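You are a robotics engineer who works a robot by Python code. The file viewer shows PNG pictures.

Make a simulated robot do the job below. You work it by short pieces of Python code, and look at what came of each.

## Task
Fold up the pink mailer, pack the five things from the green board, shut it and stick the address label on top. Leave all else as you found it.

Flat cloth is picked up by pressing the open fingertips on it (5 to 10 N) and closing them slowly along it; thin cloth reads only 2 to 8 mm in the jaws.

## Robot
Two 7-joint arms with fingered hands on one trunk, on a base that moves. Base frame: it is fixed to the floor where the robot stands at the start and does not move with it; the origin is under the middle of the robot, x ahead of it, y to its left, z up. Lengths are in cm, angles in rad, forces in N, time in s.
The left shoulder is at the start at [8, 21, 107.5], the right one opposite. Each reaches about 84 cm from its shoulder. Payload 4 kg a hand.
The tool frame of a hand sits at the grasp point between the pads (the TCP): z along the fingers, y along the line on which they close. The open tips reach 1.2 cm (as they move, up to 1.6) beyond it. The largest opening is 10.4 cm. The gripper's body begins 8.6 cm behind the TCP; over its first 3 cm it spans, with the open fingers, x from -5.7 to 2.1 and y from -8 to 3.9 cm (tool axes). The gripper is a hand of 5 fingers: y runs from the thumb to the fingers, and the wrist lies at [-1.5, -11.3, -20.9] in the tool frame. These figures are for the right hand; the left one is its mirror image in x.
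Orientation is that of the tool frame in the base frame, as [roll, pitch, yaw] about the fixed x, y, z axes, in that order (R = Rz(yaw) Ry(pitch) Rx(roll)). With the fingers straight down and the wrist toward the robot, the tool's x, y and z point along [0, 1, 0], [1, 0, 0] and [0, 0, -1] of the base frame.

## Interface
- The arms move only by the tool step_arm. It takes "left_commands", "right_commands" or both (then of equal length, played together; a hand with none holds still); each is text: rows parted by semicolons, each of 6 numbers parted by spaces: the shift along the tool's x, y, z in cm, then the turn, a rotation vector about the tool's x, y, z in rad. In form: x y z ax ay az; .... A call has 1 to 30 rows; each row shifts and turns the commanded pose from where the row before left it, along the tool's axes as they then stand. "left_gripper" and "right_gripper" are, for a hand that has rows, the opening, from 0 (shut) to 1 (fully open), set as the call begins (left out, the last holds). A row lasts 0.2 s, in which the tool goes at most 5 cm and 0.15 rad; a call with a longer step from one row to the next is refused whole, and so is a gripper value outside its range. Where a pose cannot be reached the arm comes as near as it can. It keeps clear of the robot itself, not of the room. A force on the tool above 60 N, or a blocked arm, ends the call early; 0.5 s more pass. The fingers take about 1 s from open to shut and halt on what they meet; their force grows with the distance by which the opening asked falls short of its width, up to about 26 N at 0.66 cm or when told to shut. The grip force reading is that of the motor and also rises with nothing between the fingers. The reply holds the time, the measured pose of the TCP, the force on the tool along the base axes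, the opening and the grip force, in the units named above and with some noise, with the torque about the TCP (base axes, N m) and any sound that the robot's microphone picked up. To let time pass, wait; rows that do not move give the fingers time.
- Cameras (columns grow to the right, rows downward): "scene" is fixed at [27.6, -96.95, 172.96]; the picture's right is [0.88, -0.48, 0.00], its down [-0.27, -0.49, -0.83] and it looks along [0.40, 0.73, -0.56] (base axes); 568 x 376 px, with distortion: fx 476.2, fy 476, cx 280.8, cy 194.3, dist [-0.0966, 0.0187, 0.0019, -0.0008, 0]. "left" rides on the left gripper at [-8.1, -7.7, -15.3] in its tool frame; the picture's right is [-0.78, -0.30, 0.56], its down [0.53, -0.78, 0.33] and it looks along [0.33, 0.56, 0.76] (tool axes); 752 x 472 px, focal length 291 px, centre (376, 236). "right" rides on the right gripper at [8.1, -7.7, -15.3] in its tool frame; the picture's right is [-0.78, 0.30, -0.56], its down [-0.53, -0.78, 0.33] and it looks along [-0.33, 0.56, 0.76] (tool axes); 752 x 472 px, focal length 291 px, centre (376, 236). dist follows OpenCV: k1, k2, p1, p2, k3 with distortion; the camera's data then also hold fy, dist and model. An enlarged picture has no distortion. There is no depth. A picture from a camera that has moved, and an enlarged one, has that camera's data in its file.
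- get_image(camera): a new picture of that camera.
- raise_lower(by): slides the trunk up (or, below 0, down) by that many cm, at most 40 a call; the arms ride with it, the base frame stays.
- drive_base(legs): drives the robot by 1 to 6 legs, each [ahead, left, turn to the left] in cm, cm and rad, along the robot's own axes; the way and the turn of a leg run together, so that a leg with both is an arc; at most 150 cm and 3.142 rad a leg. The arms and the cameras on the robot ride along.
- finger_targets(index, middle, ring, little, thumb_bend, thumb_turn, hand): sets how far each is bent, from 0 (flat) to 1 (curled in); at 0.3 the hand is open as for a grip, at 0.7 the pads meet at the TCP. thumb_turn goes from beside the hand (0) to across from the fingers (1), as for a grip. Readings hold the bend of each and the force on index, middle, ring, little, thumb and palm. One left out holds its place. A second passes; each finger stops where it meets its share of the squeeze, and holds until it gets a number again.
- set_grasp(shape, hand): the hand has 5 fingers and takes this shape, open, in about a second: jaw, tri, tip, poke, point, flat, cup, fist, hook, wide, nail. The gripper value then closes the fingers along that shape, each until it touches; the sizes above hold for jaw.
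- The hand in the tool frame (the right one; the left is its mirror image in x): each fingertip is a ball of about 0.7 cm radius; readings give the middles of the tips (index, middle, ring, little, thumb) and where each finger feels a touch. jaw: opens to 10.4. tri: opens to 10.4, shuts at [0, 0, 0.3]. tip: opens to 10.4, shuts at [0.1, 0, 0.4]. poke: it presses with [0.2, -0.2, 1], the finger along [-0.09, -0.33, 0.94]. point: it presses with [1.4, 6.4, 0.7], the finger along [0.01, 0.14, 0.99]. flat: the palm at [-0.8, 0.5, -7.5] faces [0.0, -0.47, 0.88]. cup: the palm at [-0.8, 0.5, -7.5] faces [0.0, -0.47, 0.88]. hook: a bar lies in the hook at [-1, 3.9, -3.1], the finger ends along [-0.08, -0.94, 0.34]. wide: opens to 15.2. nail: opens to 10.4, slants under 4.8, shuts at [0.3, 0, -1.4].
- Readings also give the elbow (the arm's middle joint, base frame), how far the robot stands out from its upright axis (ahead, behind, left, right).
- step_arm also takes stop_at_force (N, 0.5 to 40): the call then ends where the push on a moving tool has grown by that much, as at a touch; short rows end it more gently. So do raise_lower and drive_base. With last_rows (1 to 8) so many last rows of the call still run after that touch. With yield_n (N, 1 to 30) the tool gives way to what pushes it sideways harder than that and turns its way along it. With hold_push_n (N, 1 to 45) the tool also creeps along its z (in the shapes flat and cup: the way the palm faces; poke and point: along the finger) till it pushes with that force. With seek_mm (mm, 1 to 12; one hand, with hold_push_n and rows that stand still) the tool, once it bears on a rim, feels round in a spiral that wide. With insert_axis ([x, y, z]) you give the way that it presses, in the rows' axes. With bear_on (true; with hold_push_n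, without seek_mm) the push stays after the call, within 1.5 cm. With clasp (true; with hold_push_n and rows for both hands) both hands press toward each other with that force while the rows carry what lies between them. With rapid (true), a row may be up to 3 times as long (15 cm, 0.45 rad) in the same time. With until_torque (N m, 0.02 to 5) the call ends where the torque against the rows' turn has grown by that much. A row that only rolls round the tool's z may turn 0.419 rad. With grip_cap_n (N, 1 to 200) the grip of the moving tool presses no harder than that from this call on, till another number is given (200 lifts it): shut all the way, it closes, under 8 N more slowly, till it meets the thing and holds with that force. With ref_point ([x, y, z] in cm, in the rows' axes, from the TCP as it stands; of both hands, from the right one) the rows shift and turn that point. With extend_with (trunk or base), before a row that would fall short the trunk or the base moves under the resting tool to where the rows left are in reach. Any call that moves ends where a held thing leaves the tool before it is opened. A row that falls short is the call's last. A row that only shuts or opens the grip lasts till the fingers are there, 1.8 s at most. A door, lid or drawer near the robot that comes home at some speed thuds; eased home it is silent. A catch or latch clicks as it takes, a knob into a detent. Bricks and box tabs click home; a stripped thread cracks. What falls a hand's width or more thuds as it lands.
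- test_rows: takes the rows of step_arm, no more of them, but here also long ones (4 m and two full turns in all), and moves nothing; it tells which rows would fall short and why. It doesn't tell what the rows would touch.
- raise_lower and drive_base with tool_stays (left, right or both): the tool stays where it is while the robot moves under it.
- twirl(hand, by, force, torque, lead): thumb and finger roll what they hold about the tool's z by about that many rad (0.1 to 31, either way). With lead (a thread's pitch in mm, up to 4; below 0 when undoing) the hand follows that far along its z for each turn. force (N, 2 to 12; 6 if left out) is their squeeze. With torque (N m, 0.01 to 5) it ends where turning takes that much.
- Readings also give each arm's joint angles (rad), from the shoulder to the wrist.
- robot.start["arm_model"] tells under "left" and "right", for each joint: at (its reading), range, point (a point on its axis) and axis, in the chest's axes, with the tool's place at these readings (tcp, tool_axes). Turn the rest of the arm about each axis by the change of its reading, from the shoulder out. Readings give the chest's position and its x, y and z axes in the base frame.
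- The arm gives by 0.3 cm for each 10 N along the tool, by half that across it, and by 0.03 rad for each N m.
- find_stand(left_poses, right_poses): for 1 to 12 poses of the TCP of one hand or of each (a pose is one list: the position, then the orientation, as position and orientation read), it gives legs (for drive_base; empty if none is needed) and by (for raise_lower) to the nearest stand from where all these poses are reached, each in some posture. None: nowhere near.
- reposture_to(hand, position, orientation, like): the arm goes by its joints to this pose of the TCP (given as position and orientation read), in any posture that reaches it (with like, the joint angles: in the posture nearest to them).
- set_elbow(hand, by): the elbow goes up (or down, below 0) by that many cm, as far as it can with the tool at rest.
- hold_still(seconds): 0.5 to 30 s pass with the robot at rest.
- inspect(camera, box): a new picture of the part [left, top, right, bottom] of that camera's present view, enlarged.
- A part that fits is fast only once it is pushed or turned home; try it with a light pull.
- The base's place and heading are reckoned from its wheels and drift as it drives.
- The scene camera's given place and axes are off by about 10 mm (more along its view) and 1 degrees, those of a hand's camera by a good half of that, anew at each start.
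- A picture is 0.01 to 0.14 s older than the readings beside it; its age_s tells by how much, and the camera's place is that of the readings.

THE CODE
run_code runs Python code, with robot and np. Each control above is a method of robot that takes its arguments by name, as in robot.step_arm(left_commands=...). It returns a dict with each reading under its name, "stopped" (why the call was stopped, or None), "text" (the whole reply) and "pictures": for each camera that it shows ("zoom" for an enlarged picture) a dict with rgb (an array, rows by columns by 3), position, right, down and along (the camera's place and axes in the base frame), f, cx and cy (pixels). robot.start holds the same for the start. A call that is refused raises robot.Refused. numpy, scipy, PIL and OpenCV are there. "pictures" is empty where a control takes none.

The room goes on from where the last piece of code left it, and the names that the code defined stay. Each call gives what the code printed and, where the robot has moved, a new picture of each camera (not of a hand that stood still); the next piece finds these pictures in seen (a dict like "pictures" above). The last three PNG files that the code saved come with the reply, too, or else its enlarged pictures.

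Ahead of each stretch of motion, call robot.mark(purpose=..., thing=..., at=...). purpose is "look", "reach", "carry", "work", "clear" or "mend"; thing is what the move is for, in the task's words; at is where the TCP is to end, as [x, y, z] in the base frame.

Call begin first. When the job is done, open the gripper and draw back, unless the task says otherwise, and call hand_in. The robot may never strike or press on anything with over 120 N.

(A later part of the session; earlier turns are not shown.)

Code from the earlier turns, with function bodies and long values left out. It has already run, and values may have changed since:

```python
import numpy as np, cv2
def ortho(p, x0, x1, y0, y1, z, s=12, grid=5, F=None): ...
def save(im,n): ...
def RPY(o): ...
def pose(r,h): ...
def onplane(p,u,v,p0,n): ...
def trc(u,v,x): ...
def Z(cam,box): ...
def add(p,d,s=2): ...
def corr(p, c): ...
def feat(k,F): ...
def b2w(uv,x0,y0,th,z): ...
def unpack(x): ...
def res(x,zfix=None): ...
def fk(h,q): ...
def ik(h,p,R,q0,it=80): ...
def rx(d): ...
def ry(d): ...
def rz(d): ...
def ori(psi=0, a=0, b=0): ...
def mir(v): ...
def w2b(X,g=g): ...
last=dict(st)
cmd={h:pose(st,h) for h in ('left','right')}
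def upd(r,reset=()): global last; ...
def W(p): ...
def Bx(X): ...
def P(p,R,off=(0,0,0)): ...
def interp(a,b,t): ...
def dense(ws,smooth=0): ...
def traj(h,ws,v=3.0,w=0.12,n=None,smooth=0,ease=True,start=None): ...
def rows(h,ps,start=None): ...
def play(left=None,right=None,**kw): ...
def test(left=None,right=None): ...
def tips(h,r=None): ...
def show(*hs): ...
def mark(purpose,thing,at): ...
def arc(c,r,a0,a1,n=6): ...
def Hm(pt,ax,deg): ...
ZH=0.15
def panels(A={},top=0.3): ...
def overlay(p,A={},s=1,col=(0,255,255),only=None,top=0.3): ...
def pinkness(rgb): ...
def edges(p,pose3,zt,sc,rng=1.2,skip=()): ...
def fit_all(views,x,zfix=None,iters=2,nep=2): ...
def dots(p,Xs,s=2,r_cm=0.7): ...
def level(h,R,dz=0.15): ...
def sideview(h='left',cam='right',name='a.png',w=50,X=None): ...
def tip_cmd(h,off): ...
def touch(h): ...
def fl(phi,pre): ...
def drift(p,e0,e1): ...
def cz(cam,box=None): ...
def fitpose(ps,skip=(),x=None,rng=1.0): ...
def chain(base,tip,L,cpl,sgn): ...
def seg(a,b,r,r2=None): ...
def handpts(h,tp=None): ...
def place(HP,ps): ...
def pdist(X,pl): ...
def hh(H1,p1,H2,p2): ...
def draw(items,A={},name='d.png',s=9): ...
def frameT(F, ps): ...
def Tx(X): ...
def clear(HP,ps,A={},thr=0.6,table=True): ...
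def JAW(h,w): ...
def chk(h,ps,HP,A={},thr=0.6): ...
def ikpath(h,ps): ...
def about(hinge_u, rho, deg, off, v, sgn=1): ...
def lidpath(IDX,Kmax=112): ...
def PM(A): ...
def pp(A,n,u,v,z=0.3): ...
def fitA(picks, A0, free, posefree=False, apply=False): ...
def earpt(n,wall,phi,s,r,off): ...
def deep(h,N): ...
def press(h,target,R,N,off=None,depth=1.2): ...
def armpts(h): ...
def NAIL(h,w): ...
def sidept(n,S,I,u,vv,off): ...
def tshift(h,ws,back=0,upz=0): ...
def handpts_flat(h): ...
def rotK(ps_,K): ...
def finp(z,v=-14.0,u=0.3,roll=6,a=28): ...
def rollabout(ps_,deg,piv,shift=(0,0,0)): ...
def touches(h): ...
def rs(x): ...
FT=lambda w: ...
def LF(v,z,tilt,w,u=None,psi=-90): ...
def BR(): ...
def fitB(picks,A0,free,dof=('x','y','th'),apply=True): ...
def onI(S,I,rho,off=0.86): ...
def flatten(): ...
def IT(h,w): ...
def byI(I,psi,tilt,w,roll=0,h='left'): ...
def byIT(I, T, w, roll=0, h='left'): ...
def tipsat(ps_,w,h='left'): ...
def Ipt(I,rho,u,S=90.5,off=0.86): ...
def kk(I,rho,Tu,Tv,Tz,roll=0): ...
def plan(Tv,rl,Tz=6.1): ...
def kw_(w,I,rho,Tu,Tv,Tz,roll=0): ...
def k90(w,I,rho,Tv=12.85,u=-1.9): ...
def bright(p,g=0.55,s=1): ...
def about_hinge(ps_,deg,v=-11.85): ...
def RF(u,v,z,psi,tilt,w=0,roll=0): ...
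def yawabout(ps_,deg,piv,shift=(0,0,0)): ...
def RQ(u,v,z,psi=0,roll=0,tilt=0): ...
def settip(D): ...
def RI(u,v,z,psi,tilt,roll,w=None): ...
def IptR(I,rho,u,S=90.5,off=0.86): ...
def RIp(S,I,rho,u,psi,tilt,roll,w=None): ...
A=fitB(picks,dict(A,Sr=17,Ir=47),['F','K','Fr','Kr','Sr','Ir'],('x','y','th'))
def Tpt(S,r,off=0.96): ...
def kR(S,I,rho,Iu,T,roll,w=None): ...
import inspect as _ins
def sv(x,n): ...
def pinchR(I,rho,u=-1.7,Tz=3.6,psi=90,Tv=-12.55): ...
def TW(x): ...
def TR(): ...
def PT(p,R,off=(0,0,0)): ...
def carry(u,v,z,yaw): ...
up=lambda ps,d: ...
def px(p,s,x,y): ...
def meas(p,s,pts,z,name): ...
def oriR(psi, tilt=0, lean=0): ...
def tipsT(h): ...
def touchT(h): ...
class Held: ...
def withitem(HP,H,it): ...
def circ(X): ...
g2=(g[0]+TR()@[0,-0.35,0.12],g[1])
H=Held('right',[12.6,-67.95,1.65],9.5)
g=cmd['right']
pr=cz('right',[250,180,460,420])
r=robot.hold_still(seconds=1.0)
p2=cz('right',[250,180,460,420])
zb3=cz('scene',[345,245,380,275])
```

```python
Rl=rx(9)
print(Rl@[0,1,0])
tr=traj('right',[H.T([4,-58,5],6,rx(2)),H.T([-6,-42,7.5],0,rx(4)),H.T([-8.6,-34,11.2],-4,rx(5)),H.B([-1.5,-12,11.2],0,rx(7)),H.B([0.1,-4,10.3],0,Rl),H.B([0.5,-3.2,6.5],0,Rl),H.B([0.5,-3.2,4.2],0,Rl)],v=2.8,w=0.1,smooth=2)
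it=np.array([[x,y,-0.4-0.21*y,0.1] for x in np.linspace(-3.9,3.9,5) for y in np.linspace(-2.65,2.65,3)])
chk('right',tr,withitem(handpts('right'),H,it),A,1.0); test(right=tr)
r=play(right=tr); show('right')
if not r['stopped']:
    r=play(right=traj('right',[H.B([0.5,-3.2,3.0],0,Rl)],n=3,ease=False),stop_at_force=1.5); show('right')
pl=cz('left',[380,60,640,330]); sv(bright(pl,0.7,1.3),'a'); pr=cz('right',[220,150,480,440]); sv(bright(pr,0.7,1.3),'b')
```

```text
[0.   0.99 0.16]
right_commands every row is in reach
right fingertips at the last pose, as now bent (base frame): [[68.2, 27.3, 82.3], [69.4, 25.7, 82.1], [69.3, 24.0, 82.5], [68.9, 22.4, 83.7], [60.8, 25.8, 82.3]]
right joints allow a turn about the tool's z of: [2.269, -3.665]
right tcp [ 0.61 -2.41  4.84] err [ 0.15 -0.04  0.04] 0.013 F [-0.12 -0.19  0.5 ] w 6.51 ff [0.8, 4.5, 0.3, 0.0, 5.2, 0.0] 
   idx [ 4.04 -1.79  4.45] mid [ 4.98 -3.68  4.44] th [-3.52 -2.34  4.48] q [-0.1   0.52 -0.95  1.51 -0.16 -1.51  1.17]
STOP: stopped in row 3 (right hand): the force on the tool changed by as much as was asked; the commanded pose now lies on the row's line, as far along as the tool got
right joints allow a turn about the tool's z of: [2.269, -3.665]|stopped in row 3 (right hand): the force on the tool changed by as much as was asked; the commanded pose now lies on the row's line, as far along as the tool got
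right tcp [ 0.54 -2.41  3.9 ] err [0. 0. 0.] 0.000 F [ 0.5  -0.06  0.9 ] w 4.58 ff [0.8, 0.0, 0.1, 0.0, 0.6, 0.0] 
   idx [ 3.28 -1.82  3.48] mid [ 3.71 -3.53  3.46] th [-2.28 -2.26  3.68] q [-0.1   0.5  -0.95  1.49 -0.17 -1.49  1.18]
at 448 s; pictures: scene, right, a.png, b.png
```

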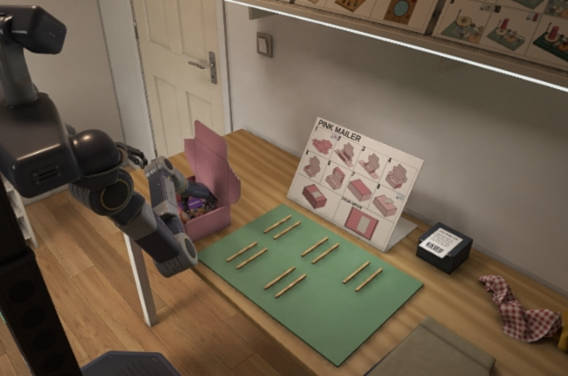

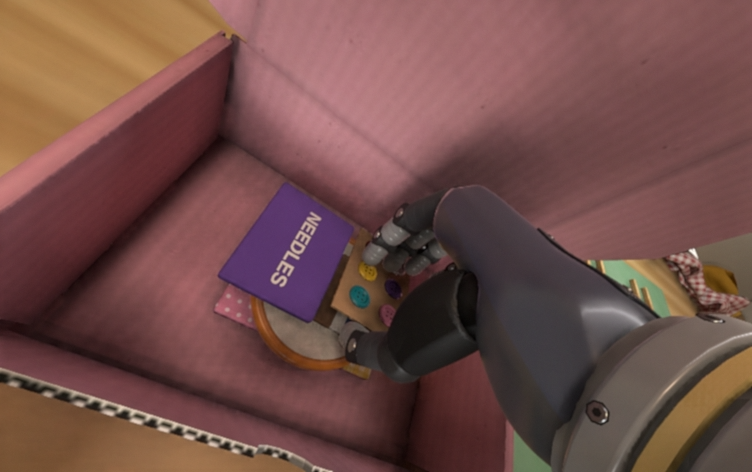

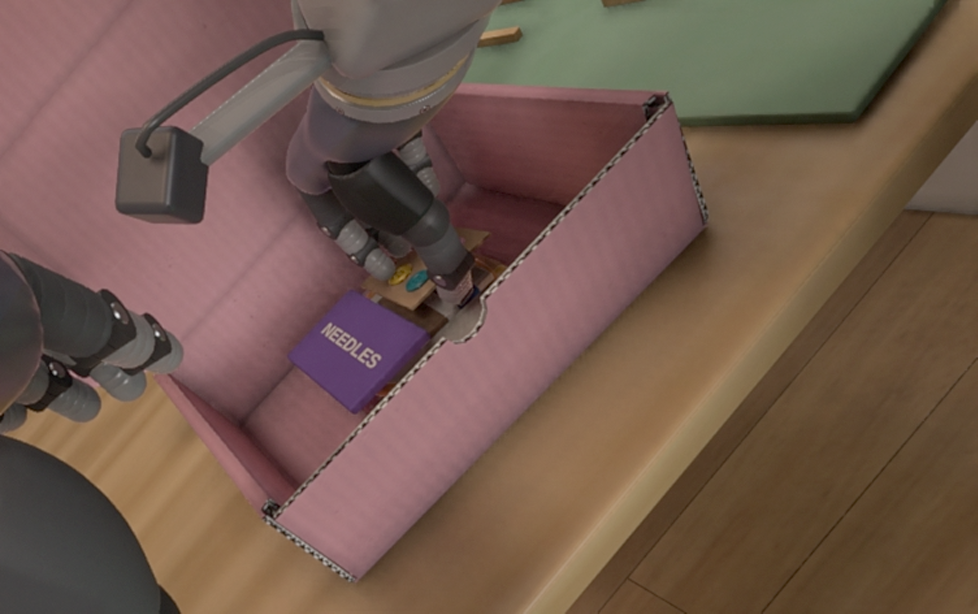

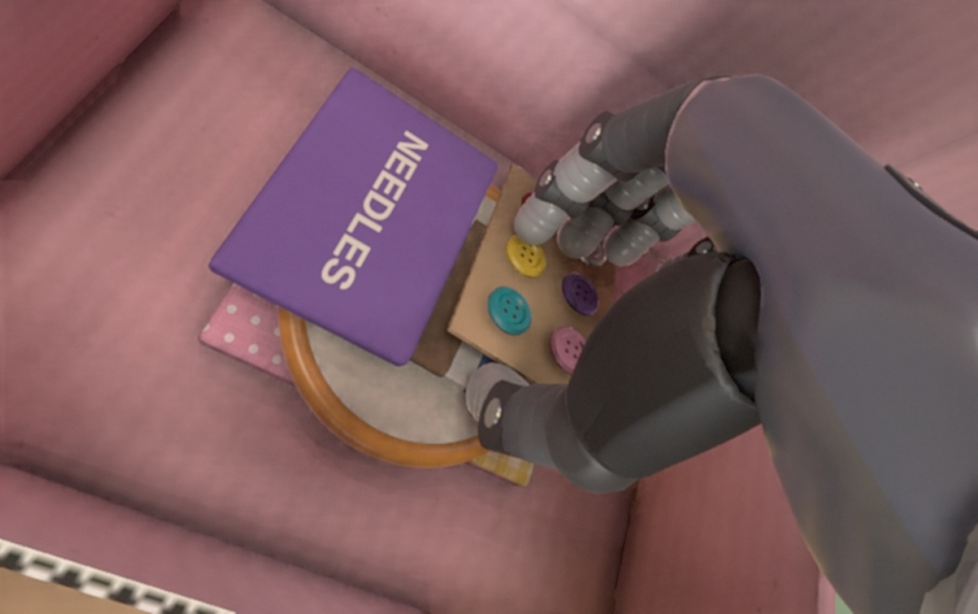

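```python
print(last['left_width'],last['left_fingertips']); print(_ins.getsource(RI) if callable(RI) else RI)
A.update(F=87,K=86.6,L=0,T=0,Dl=0,Dr=0)
def flapPt(side,D,a,b,off=0.9,A_=None):
    sv_=1 if side=='l' else -1
    return pp(dict(A_ or A,**{'D'+side:D}),'D'+side,15.3+a,sv_*(10.7+b),ZH-off)
THl=np.array(last['left_fingertips'][4])
HPl=handpts('left')
def kflap(h,D,a,b,psi,roll,tilt=0,off=0.9,TH=None):
    s_=1 if h=='left' else -1
    return P(flapPt('l' if h=='left' else 'r',D,a,b,off),ori(s_*psi,tilt,-s_*roll),TH)
KL=[]
for D,psi in ((0,0),(20,0),(45,4),(70,10),(95,18),(115,26),(132,33)):
    ps_=kflap('left',D,5.2,4.6,psi,55,TH=THl); KL.append(ps_)
    print(D,np.round(Bx(ps_[0]+ps_[1]@THl),1),clear(HPl,ps_,dict(A,Dl=D),0.6))
cmd['left']=pose(last,'left')
pre=[P([-6,25,16],ori(-15,10,-25),THl),P([8,23.5,14],ori(-3,0,-50),THl),kflap('left',0,5.2,9.5,0,55,off=2.4,TH=THl),kflap('left',0,5.2,4.7,0,55,off=1.9,TH=THl)]
ta=traj('left',pre,v=3.6,w=0.13,smooth=2); chk('left',ta,HPl,A,0.8)
tf=traj('left',KL,v=1.2,w=0.1,smooth=1,start=ta[-1]); print(len(ta),len(tf)); test(left=ta+tf); ikpath('left',ta+tf)
```

```text
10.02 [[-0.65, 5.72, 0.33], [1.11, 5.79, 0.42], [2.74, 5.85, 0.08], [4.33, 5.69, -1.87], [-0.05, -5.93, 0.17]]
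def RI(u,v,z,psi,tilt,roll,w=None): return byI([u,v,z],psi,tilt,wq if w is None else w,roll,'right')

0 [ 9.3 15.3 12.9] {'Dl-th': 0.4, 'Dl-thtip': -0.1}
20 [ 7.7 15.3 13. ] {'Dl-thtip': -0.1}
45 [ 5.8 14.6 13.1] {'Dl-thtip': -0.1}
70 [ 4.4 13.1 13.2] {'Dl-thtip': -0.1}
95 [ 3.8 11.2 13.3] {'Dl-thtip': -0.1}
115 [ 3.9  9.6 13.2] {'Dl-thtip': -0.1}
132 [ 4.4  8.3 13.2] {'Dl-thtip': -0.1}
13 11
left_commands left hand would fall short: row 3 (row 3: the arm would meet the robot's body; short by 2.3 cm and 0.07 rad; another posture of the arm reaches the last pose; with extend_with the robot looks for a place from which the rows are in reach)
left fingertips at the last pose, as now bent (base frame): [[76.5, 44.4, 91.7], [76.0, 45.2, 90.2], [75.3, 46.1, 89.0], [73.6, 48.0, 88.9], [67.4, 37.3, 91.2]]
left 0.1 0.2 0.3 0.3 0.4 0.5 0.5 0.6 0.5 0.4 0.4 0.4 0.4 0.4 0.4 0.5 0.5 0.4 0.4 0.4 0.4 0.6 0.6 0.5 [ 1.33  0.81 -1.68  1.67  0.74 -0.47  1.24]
at 448 s; pictures: scene
```

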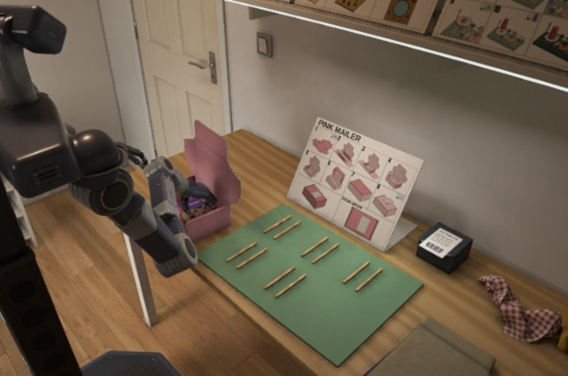

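```python
print(Bx(cmd['left'][0]),tips('left'),last['left_elbow'],last['left_joint angles'])
for pre0 in ([P([-7,16.5,17],ori(-25,20)),P([3,26,16],ori(-15,10,-25))],[P([-8,19,17],ori(-28,20)),P([4,26,16],ori(-18,10,-25))],[P([-8,21,16],ori(-30,15)),P([4,27,15],ori(-20,8,-25))]):
    pre=pre0+[P([8.5,24,14],ori(-3,0,-50),THl),kflap('left',0,5.2,9.5,0,55,off=2.4,TH=THl),kflap('left',0,5.2,4.7,0,55,off=1.9,TH=THl)]
    ta=traj('left',pre,v=3.6,w=0.13,smooth=2); chk('left',ta,HPl,A,0.8)
    print(len(ta)); print(robot.test_rows(left_commands=rows('left',ta+KL))['text'].split('\n')[0][:250])
```

```text
[-14.81  11.98  16.9 ] [[ -9.78   9.5   18.22]
 [ -9.12  11.13  18.23]
 [ -8.63  12.67  18.64]
 [ -8.82  14.33  20.53]
 [-20.12  13.84  15.02]] [7.76, 57.0, 123.44] [1.859, 1.595, -2.279, 2.466, 0.099, -0.333, 1.002]
14
every row is in reach
14
every row is in reach
15
every row is in reach
at 448 s; pictures: scene
```

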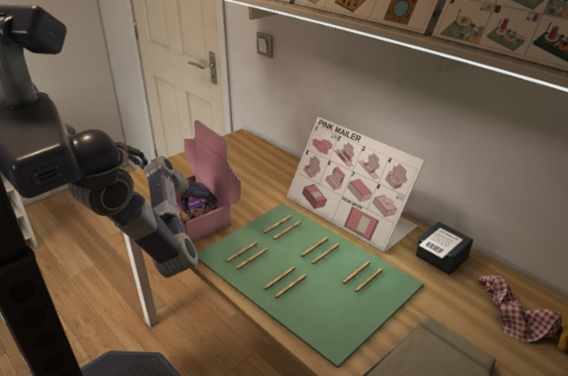

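```python
pre=[P([-8,19,17],ori(-28,20)),P([4,26,16],ori(-18,10,-25)),P([8.5,24,14],ori(-3,0,-50),THl),kflap('left',0,5.2,9.5,0,55,off=2.4,TH=THl),kflap('left',0,5.2,4.7,0,55,off=1.9,TH=THl)]
ta=traj('left',pre,v=3.6,w=0.13,smooth=2)
cmd['right']=pose(last,'right'); g=cmd['right']
Rp=ori(8,3)
mark('clear','button card',up(g,1.8)[0])
r=play(right=[up(g,0.7),up(g,1.7)],right_gripper=4.6/15.2,grip_cap_n=200); show('right')
hp=P([0.5,2.7,5.4],Rp)
trr=traj('right',[P([0.5,0,6.2],Rp),hp],n=6,smooth=1)
print(clear(handpts('right',JAW('right',1.8)),up(hp,-1),dict(A,Dl=132),1.2))
mark('reach','left dust flap of the mailer',ta[-1][0])
r=play(left=ta,right=trr,right_gripper=1.8/15.2); show()
pr=cz('right'); sv(bright(pr,0.7,1.3),'a'); pl=cz('left'); sv(overlay(pl,A,1.3),'b')
```

```text
right joints allow a turn about the tool's z of: [1.047, -3.84]
right tcp [ 0.4  -2.54  5.64] err [-0.15 -0.13  0.04] 0.000 F [ 1.08 -0.23  0.4 ] w 4.54 ff [0.0, 0.0, 0.0, 0.0, 0.1, 0.0] 
   idx [ 3.4  -1.99  5.27] mid [ 3.43 -3.65  5.13] th [-2.76 -2.43  5.35] q [-0.1   0.52 -0.94  1.53 -0.16 -1.54  1.16]
{}
left joints allow a turn about the tool's z of: [0.524, -0.524]|right joints allow a turn about the tool's z of: [1.745, -2.793]
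left tcp [16.16 15.4  12.87] err [-0.08 -0.17 -0.05] 0.006 F [ 1.27 -1.16 -0.4 ] w 10.02 ff [0.0, 0.0, 0.0, 0.1, 0.0, 0.0] 
   idx [21.87 14.75 13.24] mid [21.95 15.68 11.75] th [10.23 15.25 12.78] q [ 0.77  1.34 -2.    0.76 -0.09  0.83  2.52]
right tcp [0.53 2.64 5.32] err [ 0.03 -0.06 -0.08] 0.005 F [0.43 0.25 0.3 ] w 1.91 ff [0.0, 0.1, 0.1, 0.0, 0.1, 0.0] 
   idx [2.06 3.38 5.01] mid [2.33 1.79 4.99] th [-1.11  2.38  4.98] q [-0.24  0.62 -0.96  1.39 -0.14 -1.47  1.15]
at 454 s; pictures: scene, right, left, a.png, b.png
```

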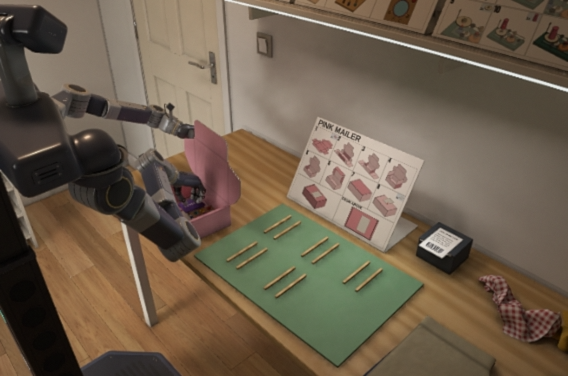

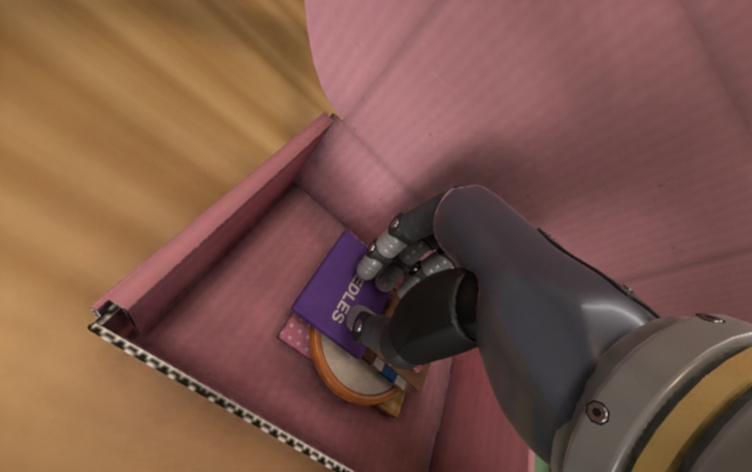

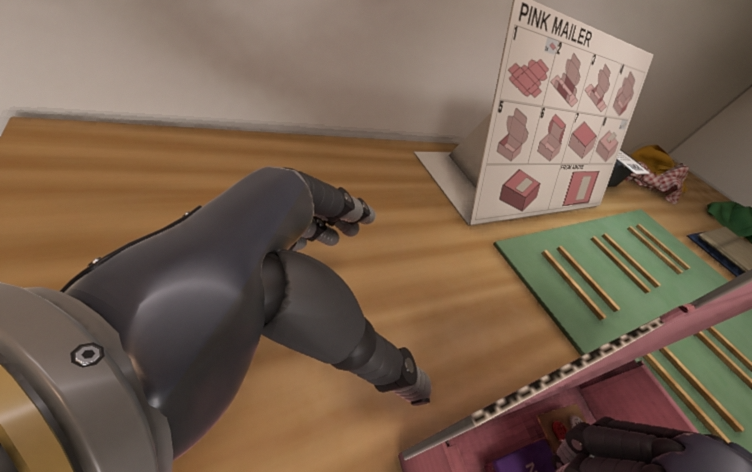

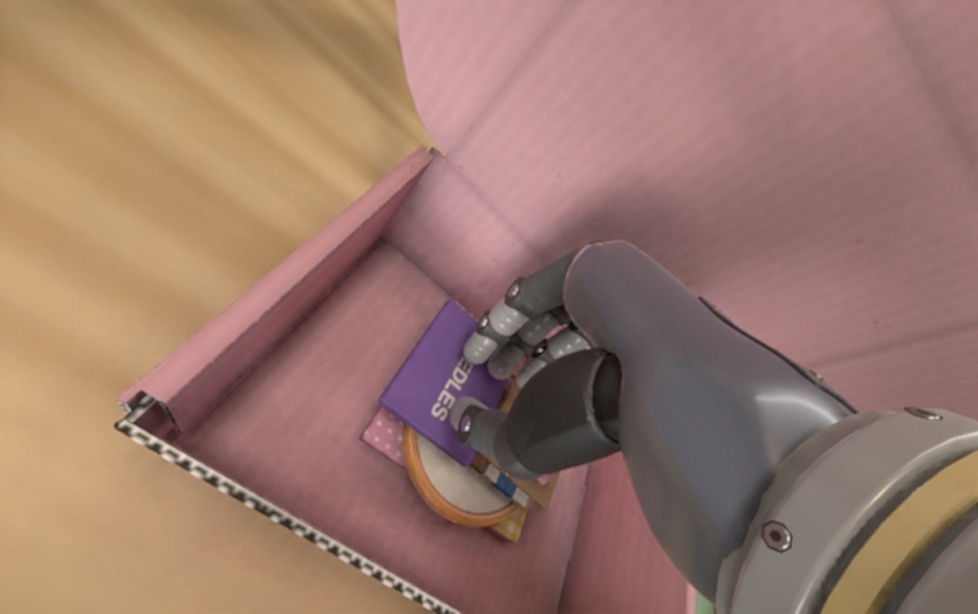

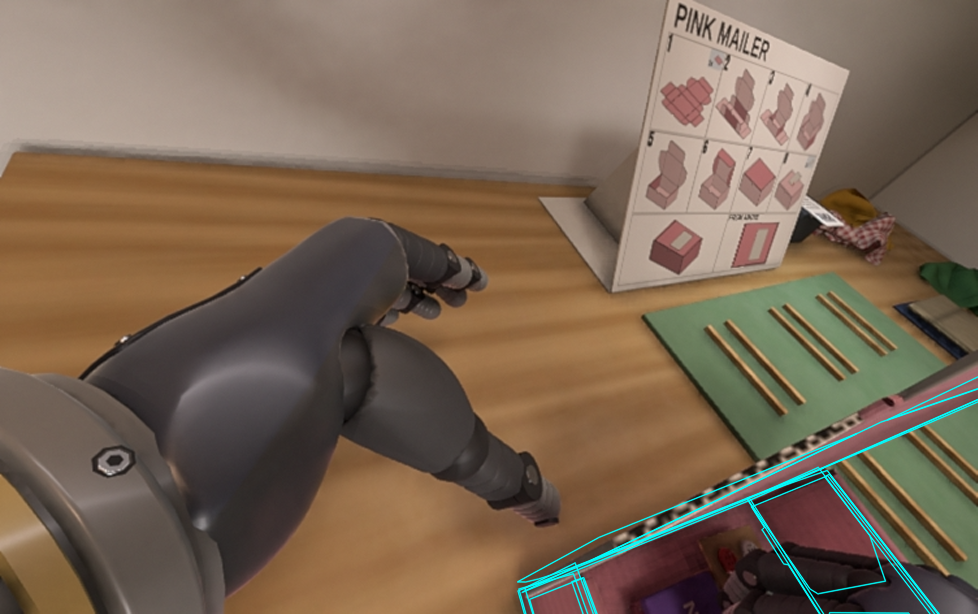

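```python
mark('work','pink mailer',up(hp,-1.1)[0])
r=press('right',[0.5,2.7,4.4],Rp,16)
print(touches('right'))
tf=traj('left',KL,v=1.1,w=0.1,smooth=1)
mark('work','left dust flap of the mailer',tf[-1][0])
r=play(left=tf[:5]); show(); print(touches('left'))
pl=cz('left'); sv(overlay(pl,dict(A,Dl=45),1.3),'b'); zs=cz('scene',[130,100,280,250]); sv(overlay(zs,dict(A,Dl=45),1.5),'a')
```

```text
STOP: stopped in row 5 (right hand): the force on the tool changed by as much as was asked; the commanded pose now lies on the row's line, as far along as the tool got
right joints allow a turn about the tool's z of: [1.745, -2.793]|stopped in row 5 (right hand): the force on the tool changed by as much as was asked; the commanded pose now lies on the row's line, as far along as the tool got
right joints allow a turn about the tool's z of: [1.571, -2.793]
right tcp [0.36 2.87 4.48] err [0. 0. 0.] 0.000 F [-0.99  0.12 13.7 ] w 1.93 ff [0.0, 0.1, 0.0, 0.0, 14.5, 0.0] 
   idx [1.88 3.63 4.17] mid [2.16 2.05 4.14] th [-1.18  2.6   4.2 ] q [-0.25  0.61 -0.95  1.37 -0.14 -1.44  1.15]
[None, None, None, None, array([-1.48,  2.92,  3.17])]
left joints allow a turn about the tool's z of: [1.047, -0.524]
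left tcp [11.73 15.01 13.11] err [ 0.33  0.05 -0.1 ] 0.009 F [ 4.23  3.2  -0.8 ] w 9.89 ff [0.0, 0.0, 0.0, 0.1, 4.7, 0.0] 
   idx [17.49 14.9  13.49] mid [17.48 15.85 12.  ] th [ 6.37 14.46 12.7 ] q [ 0.99  1.37 -2.04  1.13 -0.1   0.58  2.52]
right tcp [0.51 2.88 4.62] err [0.11 0.   0.86] 0.001 F [-1.71  0.01 16.8 ] w 1.68 ff [0.0, 0.1, 0.0, 0.0, 17.3, 0.1] 
   idx [2.03 3.65 4.31] mid [2.32 2.06 4.28] th [-1.06  2.62  4.21] q [-0.25  0.61 -0.95  1.37 -0.14 -1.43  1.15]
[None, None, None, None, array([ 5.53, 13.78, 12.72])]
at 458 s; pictures: scene, right, left, b.png, a.png
```

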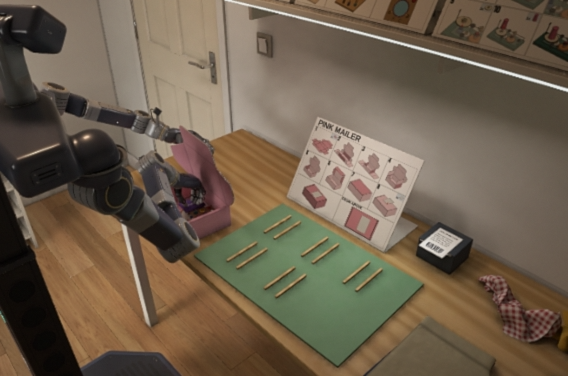

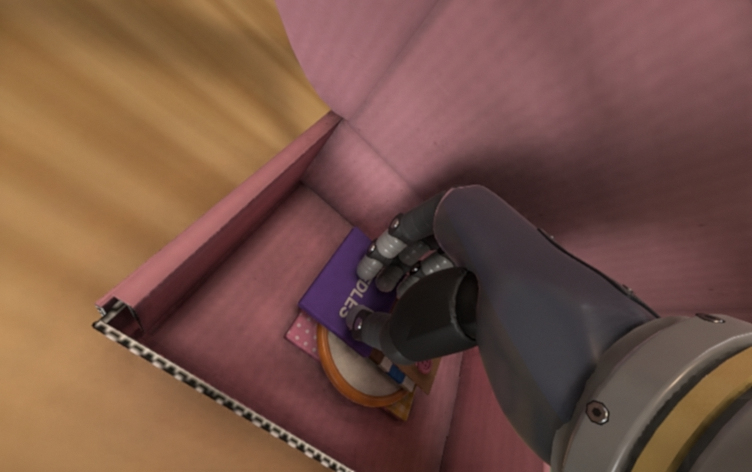

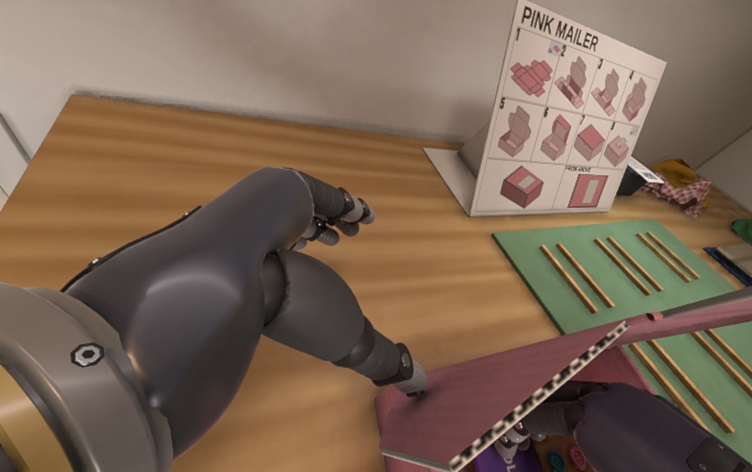

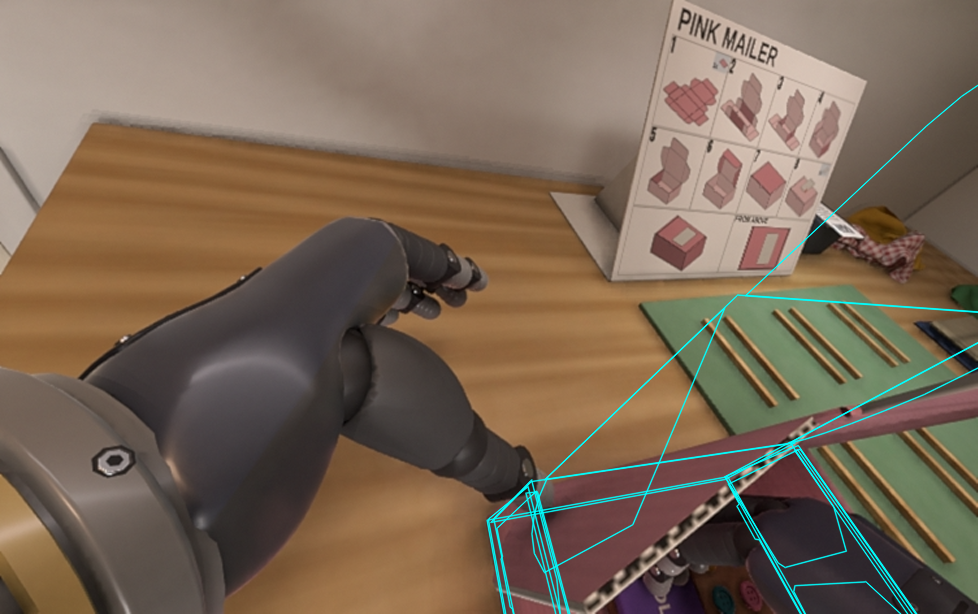

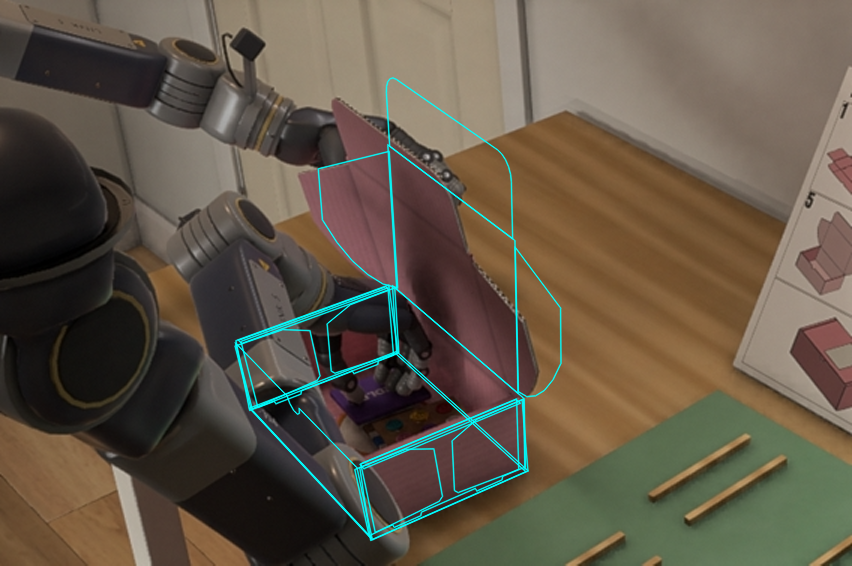

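```python
picks=[(zs,1.5,'Dl',27.11,17.44,300,172),(zs,1.5,'L',30.16,-10.7,468,252),(zs,1.5,'Dr',27.11,-17.44,524,318),(zs,1.5,'K',15.3,-11.55,521,402),(zs,1.5,'B',7.72,-11.9,527,470),(zs,1.5,'B',-7.72,-11.9,371,539),
(pl,1.3,'Dl',29.55,10.7,815,422),(pl,1.3,'Dl',27.11,17.44,590,612),(pl,1.3,'Dl',21.92,17.46,497,590),(pl,1.3,'L',30.16,10.5,850,410)]
A2=fitB(picks,dict(A,L=12,Dl=20),['K','L','Dl','Dr'],dof=(),apply=False)
zs2=cz('scene',[150,105,260,215]); sv(overlay(zs2,A2,1.6),'a'); pr=cz('right'); sv(overlay(pr,A2,1.3),'b')
```

```text
{'K': 92.6, 'L': 6.7, 'Dl': 24.2, 'Dr': -0.6} {} res [0.26 0.56 0.37 0.4  0.2  0.18 0.31 0.23 0.1  0.46]
at 458 s; pictures: a.png, b.png
```

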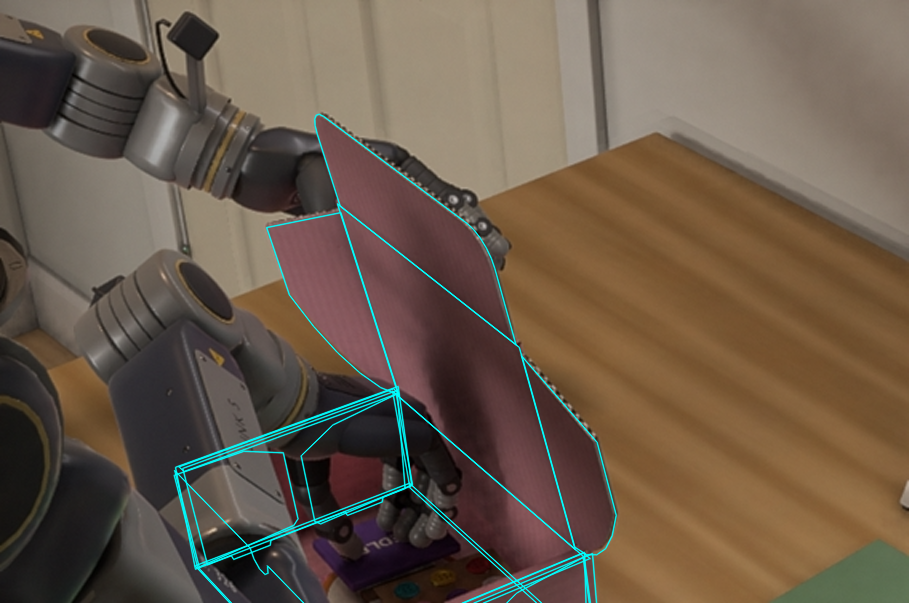

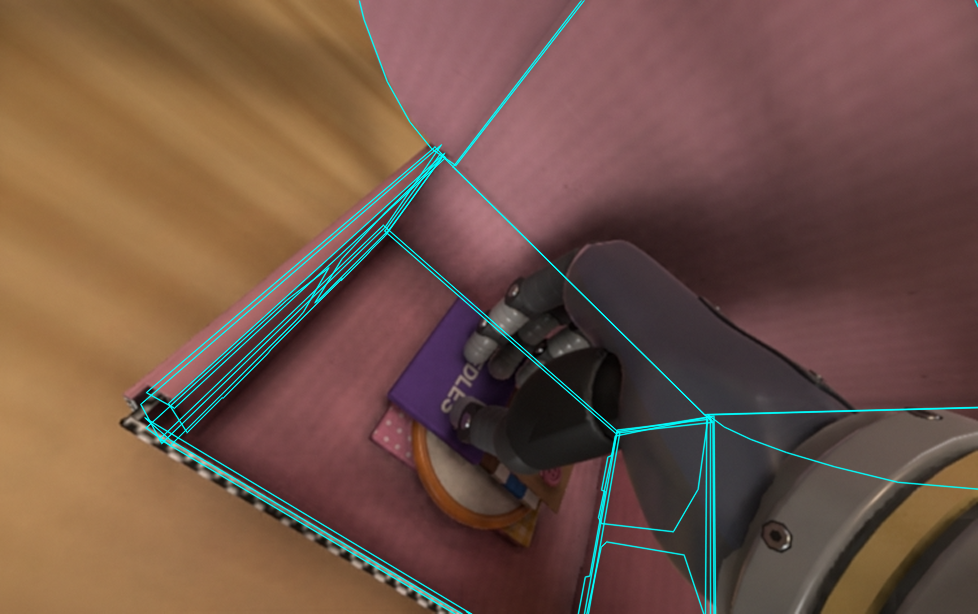

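```python
def kflap2(h,D,a,b,psi,roll,K_,L_,off=0.95,TH=None,tilt=0):
    s_=1 if h=='left' else -1
    return P(flapPt('l' if h=='left' else 'r',D,a,b,off,dict(A,K=K_,L=L_)),ori(s_*psi,tilt,-s_*roll),TH)
KL=[]
for D,psi,K_,L_,b in ((42,6,92.5,6,3.9),(62,10,92,5,4.2),(80,14,90.5,3,4.4),(98,19,88.5,1.5,4.5),(116,26,87,0.5,4.5),(134,33,86.6,0,4.5)):
    ps_=kflap2('left',D,5.6,b,psi,55,K_,L_,TH=THl); KL.append(ps_)
    print(D,np.round(Bx(ps_[0]+ps_[1]@THl),1),clear(HPl,ps_,dict(A,Dl=D,K=K_,L=L_),0.6))
tf=traj('left',KL,v=1.1,w=0.1,smooth=1); print(len(tf))
r=play(left=tf,stop_at_force=9); show(); print(touches('left'))
Ax=dict(A,Dl=134)
pl=cz('left'); sv(overlay(pl,Ax,1.3),'b'); zs=cz('scene',[150,105,260,215]); sv(overlay(zs,Ax,1.5),'a')
```

```text
42 [ 4.6 14.2 13. ] {'Dl-thtip': -0.0}
62 [ 3.5 13.5 13. ] {'Dl-thtip': -0.0}
80 [ 3.1 12.4 13.1] {'Dl-thtip': -0.0}
98 [ 3.3 11.  13.4] {'Dl-thtip': -0.0}
116 [ 3.8  9.6 13.6] {'Dl-thtip': -0.0}
134 [ 4.5  8.3 13.6] {'Dl-thtip': -0.0}
8
left joints allow a turn about the tool's z of: [6.283, -0.698]
left tcp [ 9.2  11.65 13.6 ] err [-0.23  0.02 -0.06] 0.009 F [-1.61  1.61  0.2 ] w 9.89 ff [0.1, 0.1, 0.0, 0.1, 2.2, 0.0] 
   idx [14.37 14.18 13.95] mid [13.92 15.01 12.46] th [ 4.57  8.48 13.51] q [ 1.18  1.27 -2.04  1.68 -0.05 -0.27  2.53]
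right tcp [0.5  2.87 4.59] err [ 0.1  -0.01  0.83] 0.003 F [ 0.52  0.14 16.1 ] w 1.86 ff [0.1, 0.0, 0.0, 0.0, 16.5, 0.0] 
   idx [2.02 3.64 4.28] mid [2.3  2.05 4.25] th [-1.13  2.59  4.23] q [-0.25  0.61 -0.95  1.36 -0.14 -1.43  1.15]
[None, None, None, None, array([ 4.88,  8.11, 13.47])]
at 460 s; pictures: scene, left, b.png, a.png
```

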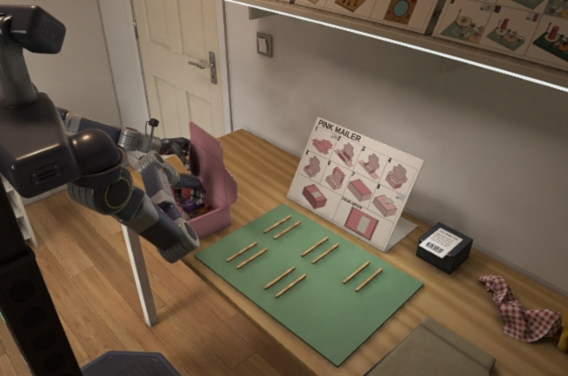

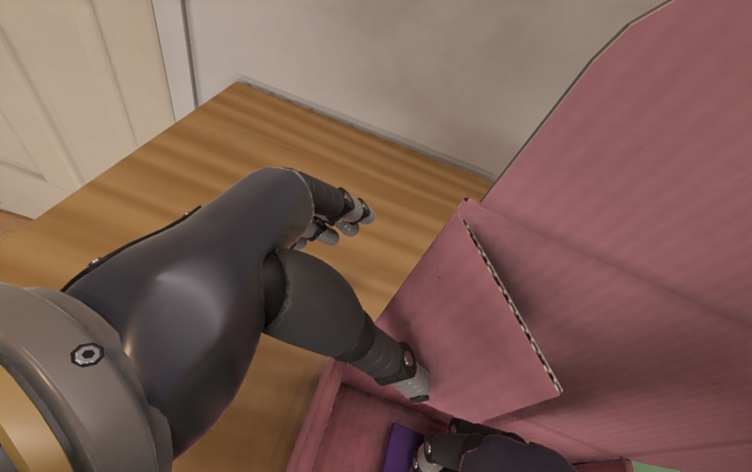

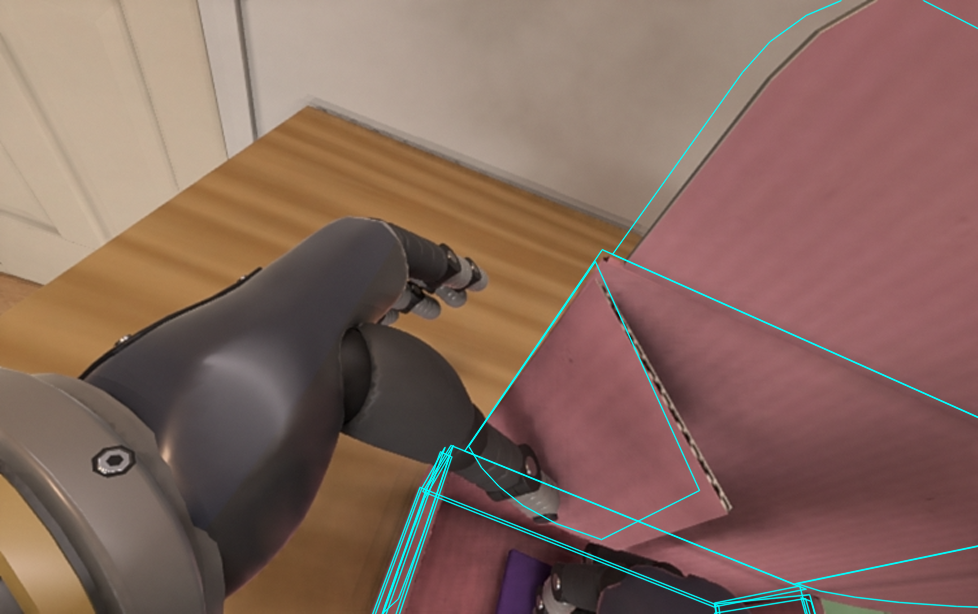

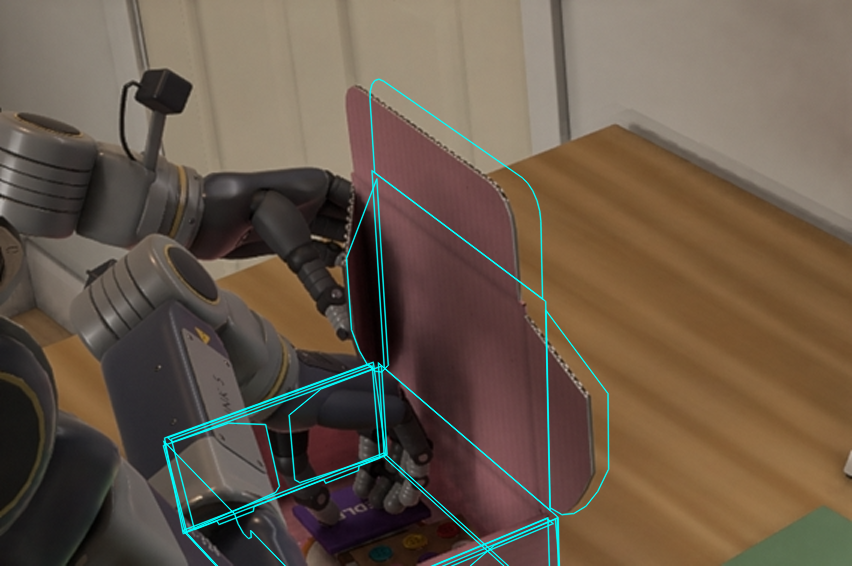

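```python
A.update(K=88,L=1.5)
THr=np.array([0,-5.93,0.2]); HPr=handpts('right',JAW('right',10.2))
cmd['right']=pose(last,'right'); g=cmd['right']
KR0=lambda D,a,b,psi,off,K_=88,L_=1.5:kflap2('right',D,a,b,psi,55,K_,L_,off,THr)
trr=traj('right',[up(g,4),P([-1.5,-3,13],ori(5,5)),P([-1,-18,15],ori(8,5,12)),P([2,-25,15],ori(3,0,38),THr),KR0(0,6.3,12,0,1.8),KR0(0,6.3,9,0,2.4),KR0(0,6.3,5.4,0,1.9)],v=3.8,w=0.13,smooth=2)
chk('right',trr[4:],HPr,dict(A,Dl=65),0.8); print(len(trr))
Rq=ori(-8,2); hq=P([0.8,1.8,5.6],Rq)
tl1=traj('left',[kflap2('left',100,5.6,4.8,22,55,88,1.5,TH=THl),kflap2('left',72,5.8,5.6,14,52,88,1.5,1.3,THl),P([0,18.5,15.5],ori(10,5,-45),THl)],v=3.0,w=0.13,smooth=2)
tl2=traj('left',[P([-4.5,17,16],ori(-5,12,-25)),P([-3,7,14],ori(-10,8,-6)),P([0.4,2.3,9],Rq),hq],v=3.4,w=0.13,smooth=2,start=tl1[-1])
print(len(tl1),len(tl2)); chk('left',tl1[2:],HPl,dict(A,Dl=62),0.8); chk('left',tl2,handpts('left',JAW('left',5)),dict(A,Dl=62),0.8)
test(left=tl1+tl2,right=trr+[KR0(134,6.3,5,33,0.95)])
```

```text
16
6 11
0 {'Dl-th': 0.6, 'Dl-thtip': -0.7}
1 {'Dl-thtip': 0.7}
4 {'Dl-midtip': 0.7, 'Dl-mid': 0.6}
5 {'Dl-littip': 0.7, 'Dl-ring': 0.2, 'Dl-lit': 0.7}
left_commands left hand would fall short: row 15, 16, 17 (row 15: the arm would meet the other arm; short by 0.5 cm and 0.017 rad; the last pose is in reach with the trunk moved by -10.0 cm; with extend_with the robot looks for a place from which the rows are in reach)
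left fingertips at the last pose, as now bent (base frame): [[70.4, 29.8, 83.3], [70.6, 31.5, 83.2], [70.6, 33.2, 83.5], [70.4, 34.7, 85.5], [59.1, 30.6, 82.9]]
right_commands every row is in reach
right fingertips at the last pose, as now bent (base frame): [[75.6, 18.2, 91.6], [75.1, 17.3, 90.2], [74.7, 16.2, 89.1], [74.0, 14.4, 88.5], [72.4, 19.3, 91.1]]
at 460 s; pictures: scene
```

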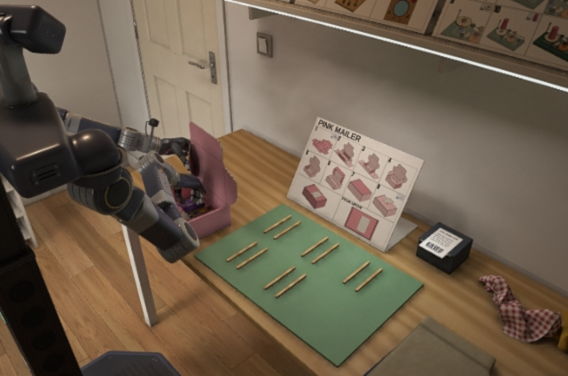

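```python
tl1=traj('left',[kflap2('left',100,5.6,4.8,22,55,88,1.5,TH=THl),kflap2('left',72,5.8,5.4,14,52,88,1.5,1.4,THl),P([1.5,19.5,15.5],ori(8,5,-45),THl)],v=3.0,w=0.13,smooth=2)
tl2=traj('left',[P([-1,21,16.5],ori(-3,10,-28)),P([-6,15,16],ori(-10,10,-14)),P([-4,5,14],ori(-10,8,-4)),P([0.4,2.1,9],Rq),hq],n=16,smooth=2,start=tl1[-1])
for i,p_ in enumerate(tl2):
    w_=max(1.8,10-2*i); Hl=handpts('left',JAW('left',w_)); print(i,clear(Hl,p_,dict(A,Dl=62),0.8),clear(Hl,p_,dict(A,Dl=80),0.8),hh(Hl,p_,HPr,trr[i]))
mark('clear','left dust flap of the mailer',tl1[-1][0])
r=play(left=tl1); show('left')
pl=cz('left'); sv(overlay(pl,dict(A,Dl=62),1.3),'b'); zs=cz('scene',[150,105,260,215]); sv(overlay(zs,dict(A,Dl=62),1.5),'a'); pr=cz('right'); sv(overlay(pr,dict(A,Dl=62),1.3),'c')
```

```text
0 {} {} (12.9, np.str_('thtip'), np.str_('cam'))
1 {} {} (12.0, np.str_('cam'), np.str_('cam'))
2 {} {} (12.5, np.str_('cam'), np.str_('cam'))
3 {} {} (14.1, np.str_('cam'), np.str_('cam'))
4 {} {} (16.1, np.str_('cam'), np.str_('cam'))
5 {} {} (18.2, np.str_('cam'), np.str_('cam'))
6 {} {} (20.2, np.str_('cam'), np.str_('cam'))
7 {} {} (21.9, np.str_('cam'), np.str_('cam'))
8 {} {} (23.7, np.str_('cam'), np.str_('cam'))
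9 {} {} (25.6, np.str_('cam'), np.str_('cam'))
10 {} {} (27.1, np.str_('idx'), np.str_('thtip'))
11 {} {} (25.5, np.str_('idx'), np.str_('thtip'))
12 {} {} (23.8, np.str_('idx'), np.str_('thtip'))
13 {} {} (20.9, np.str_('idx'), np.str_('thtip'))
14 {} {} (17.5, np.str_('idx'), np.str_('thtip'))
15 {} {} (15.8, np.str_('idx'), np.str_('thtip'))
left joints allow a turn about the tool's z of: [1.571, -0.175]
left tcp [ 7.27 20.79 15.84] err [ 0.01 -0.05 -0.11] 0.008 F [0.  0.  0.3] w 9.89 ff [0.0, 0.1, 0.0, 0.0, 0.1, 0.0] 
   idx [12.98 21.26 16.46] mid [12.9  22.45 15.16] th [ 1.54 19.54 15.31] q [ 1.22  1.55 -2.09  1.42 -0.13  0.37  2.5 ]
at 463 s; pictures: scene, left, b.png, a.png, c.png
```

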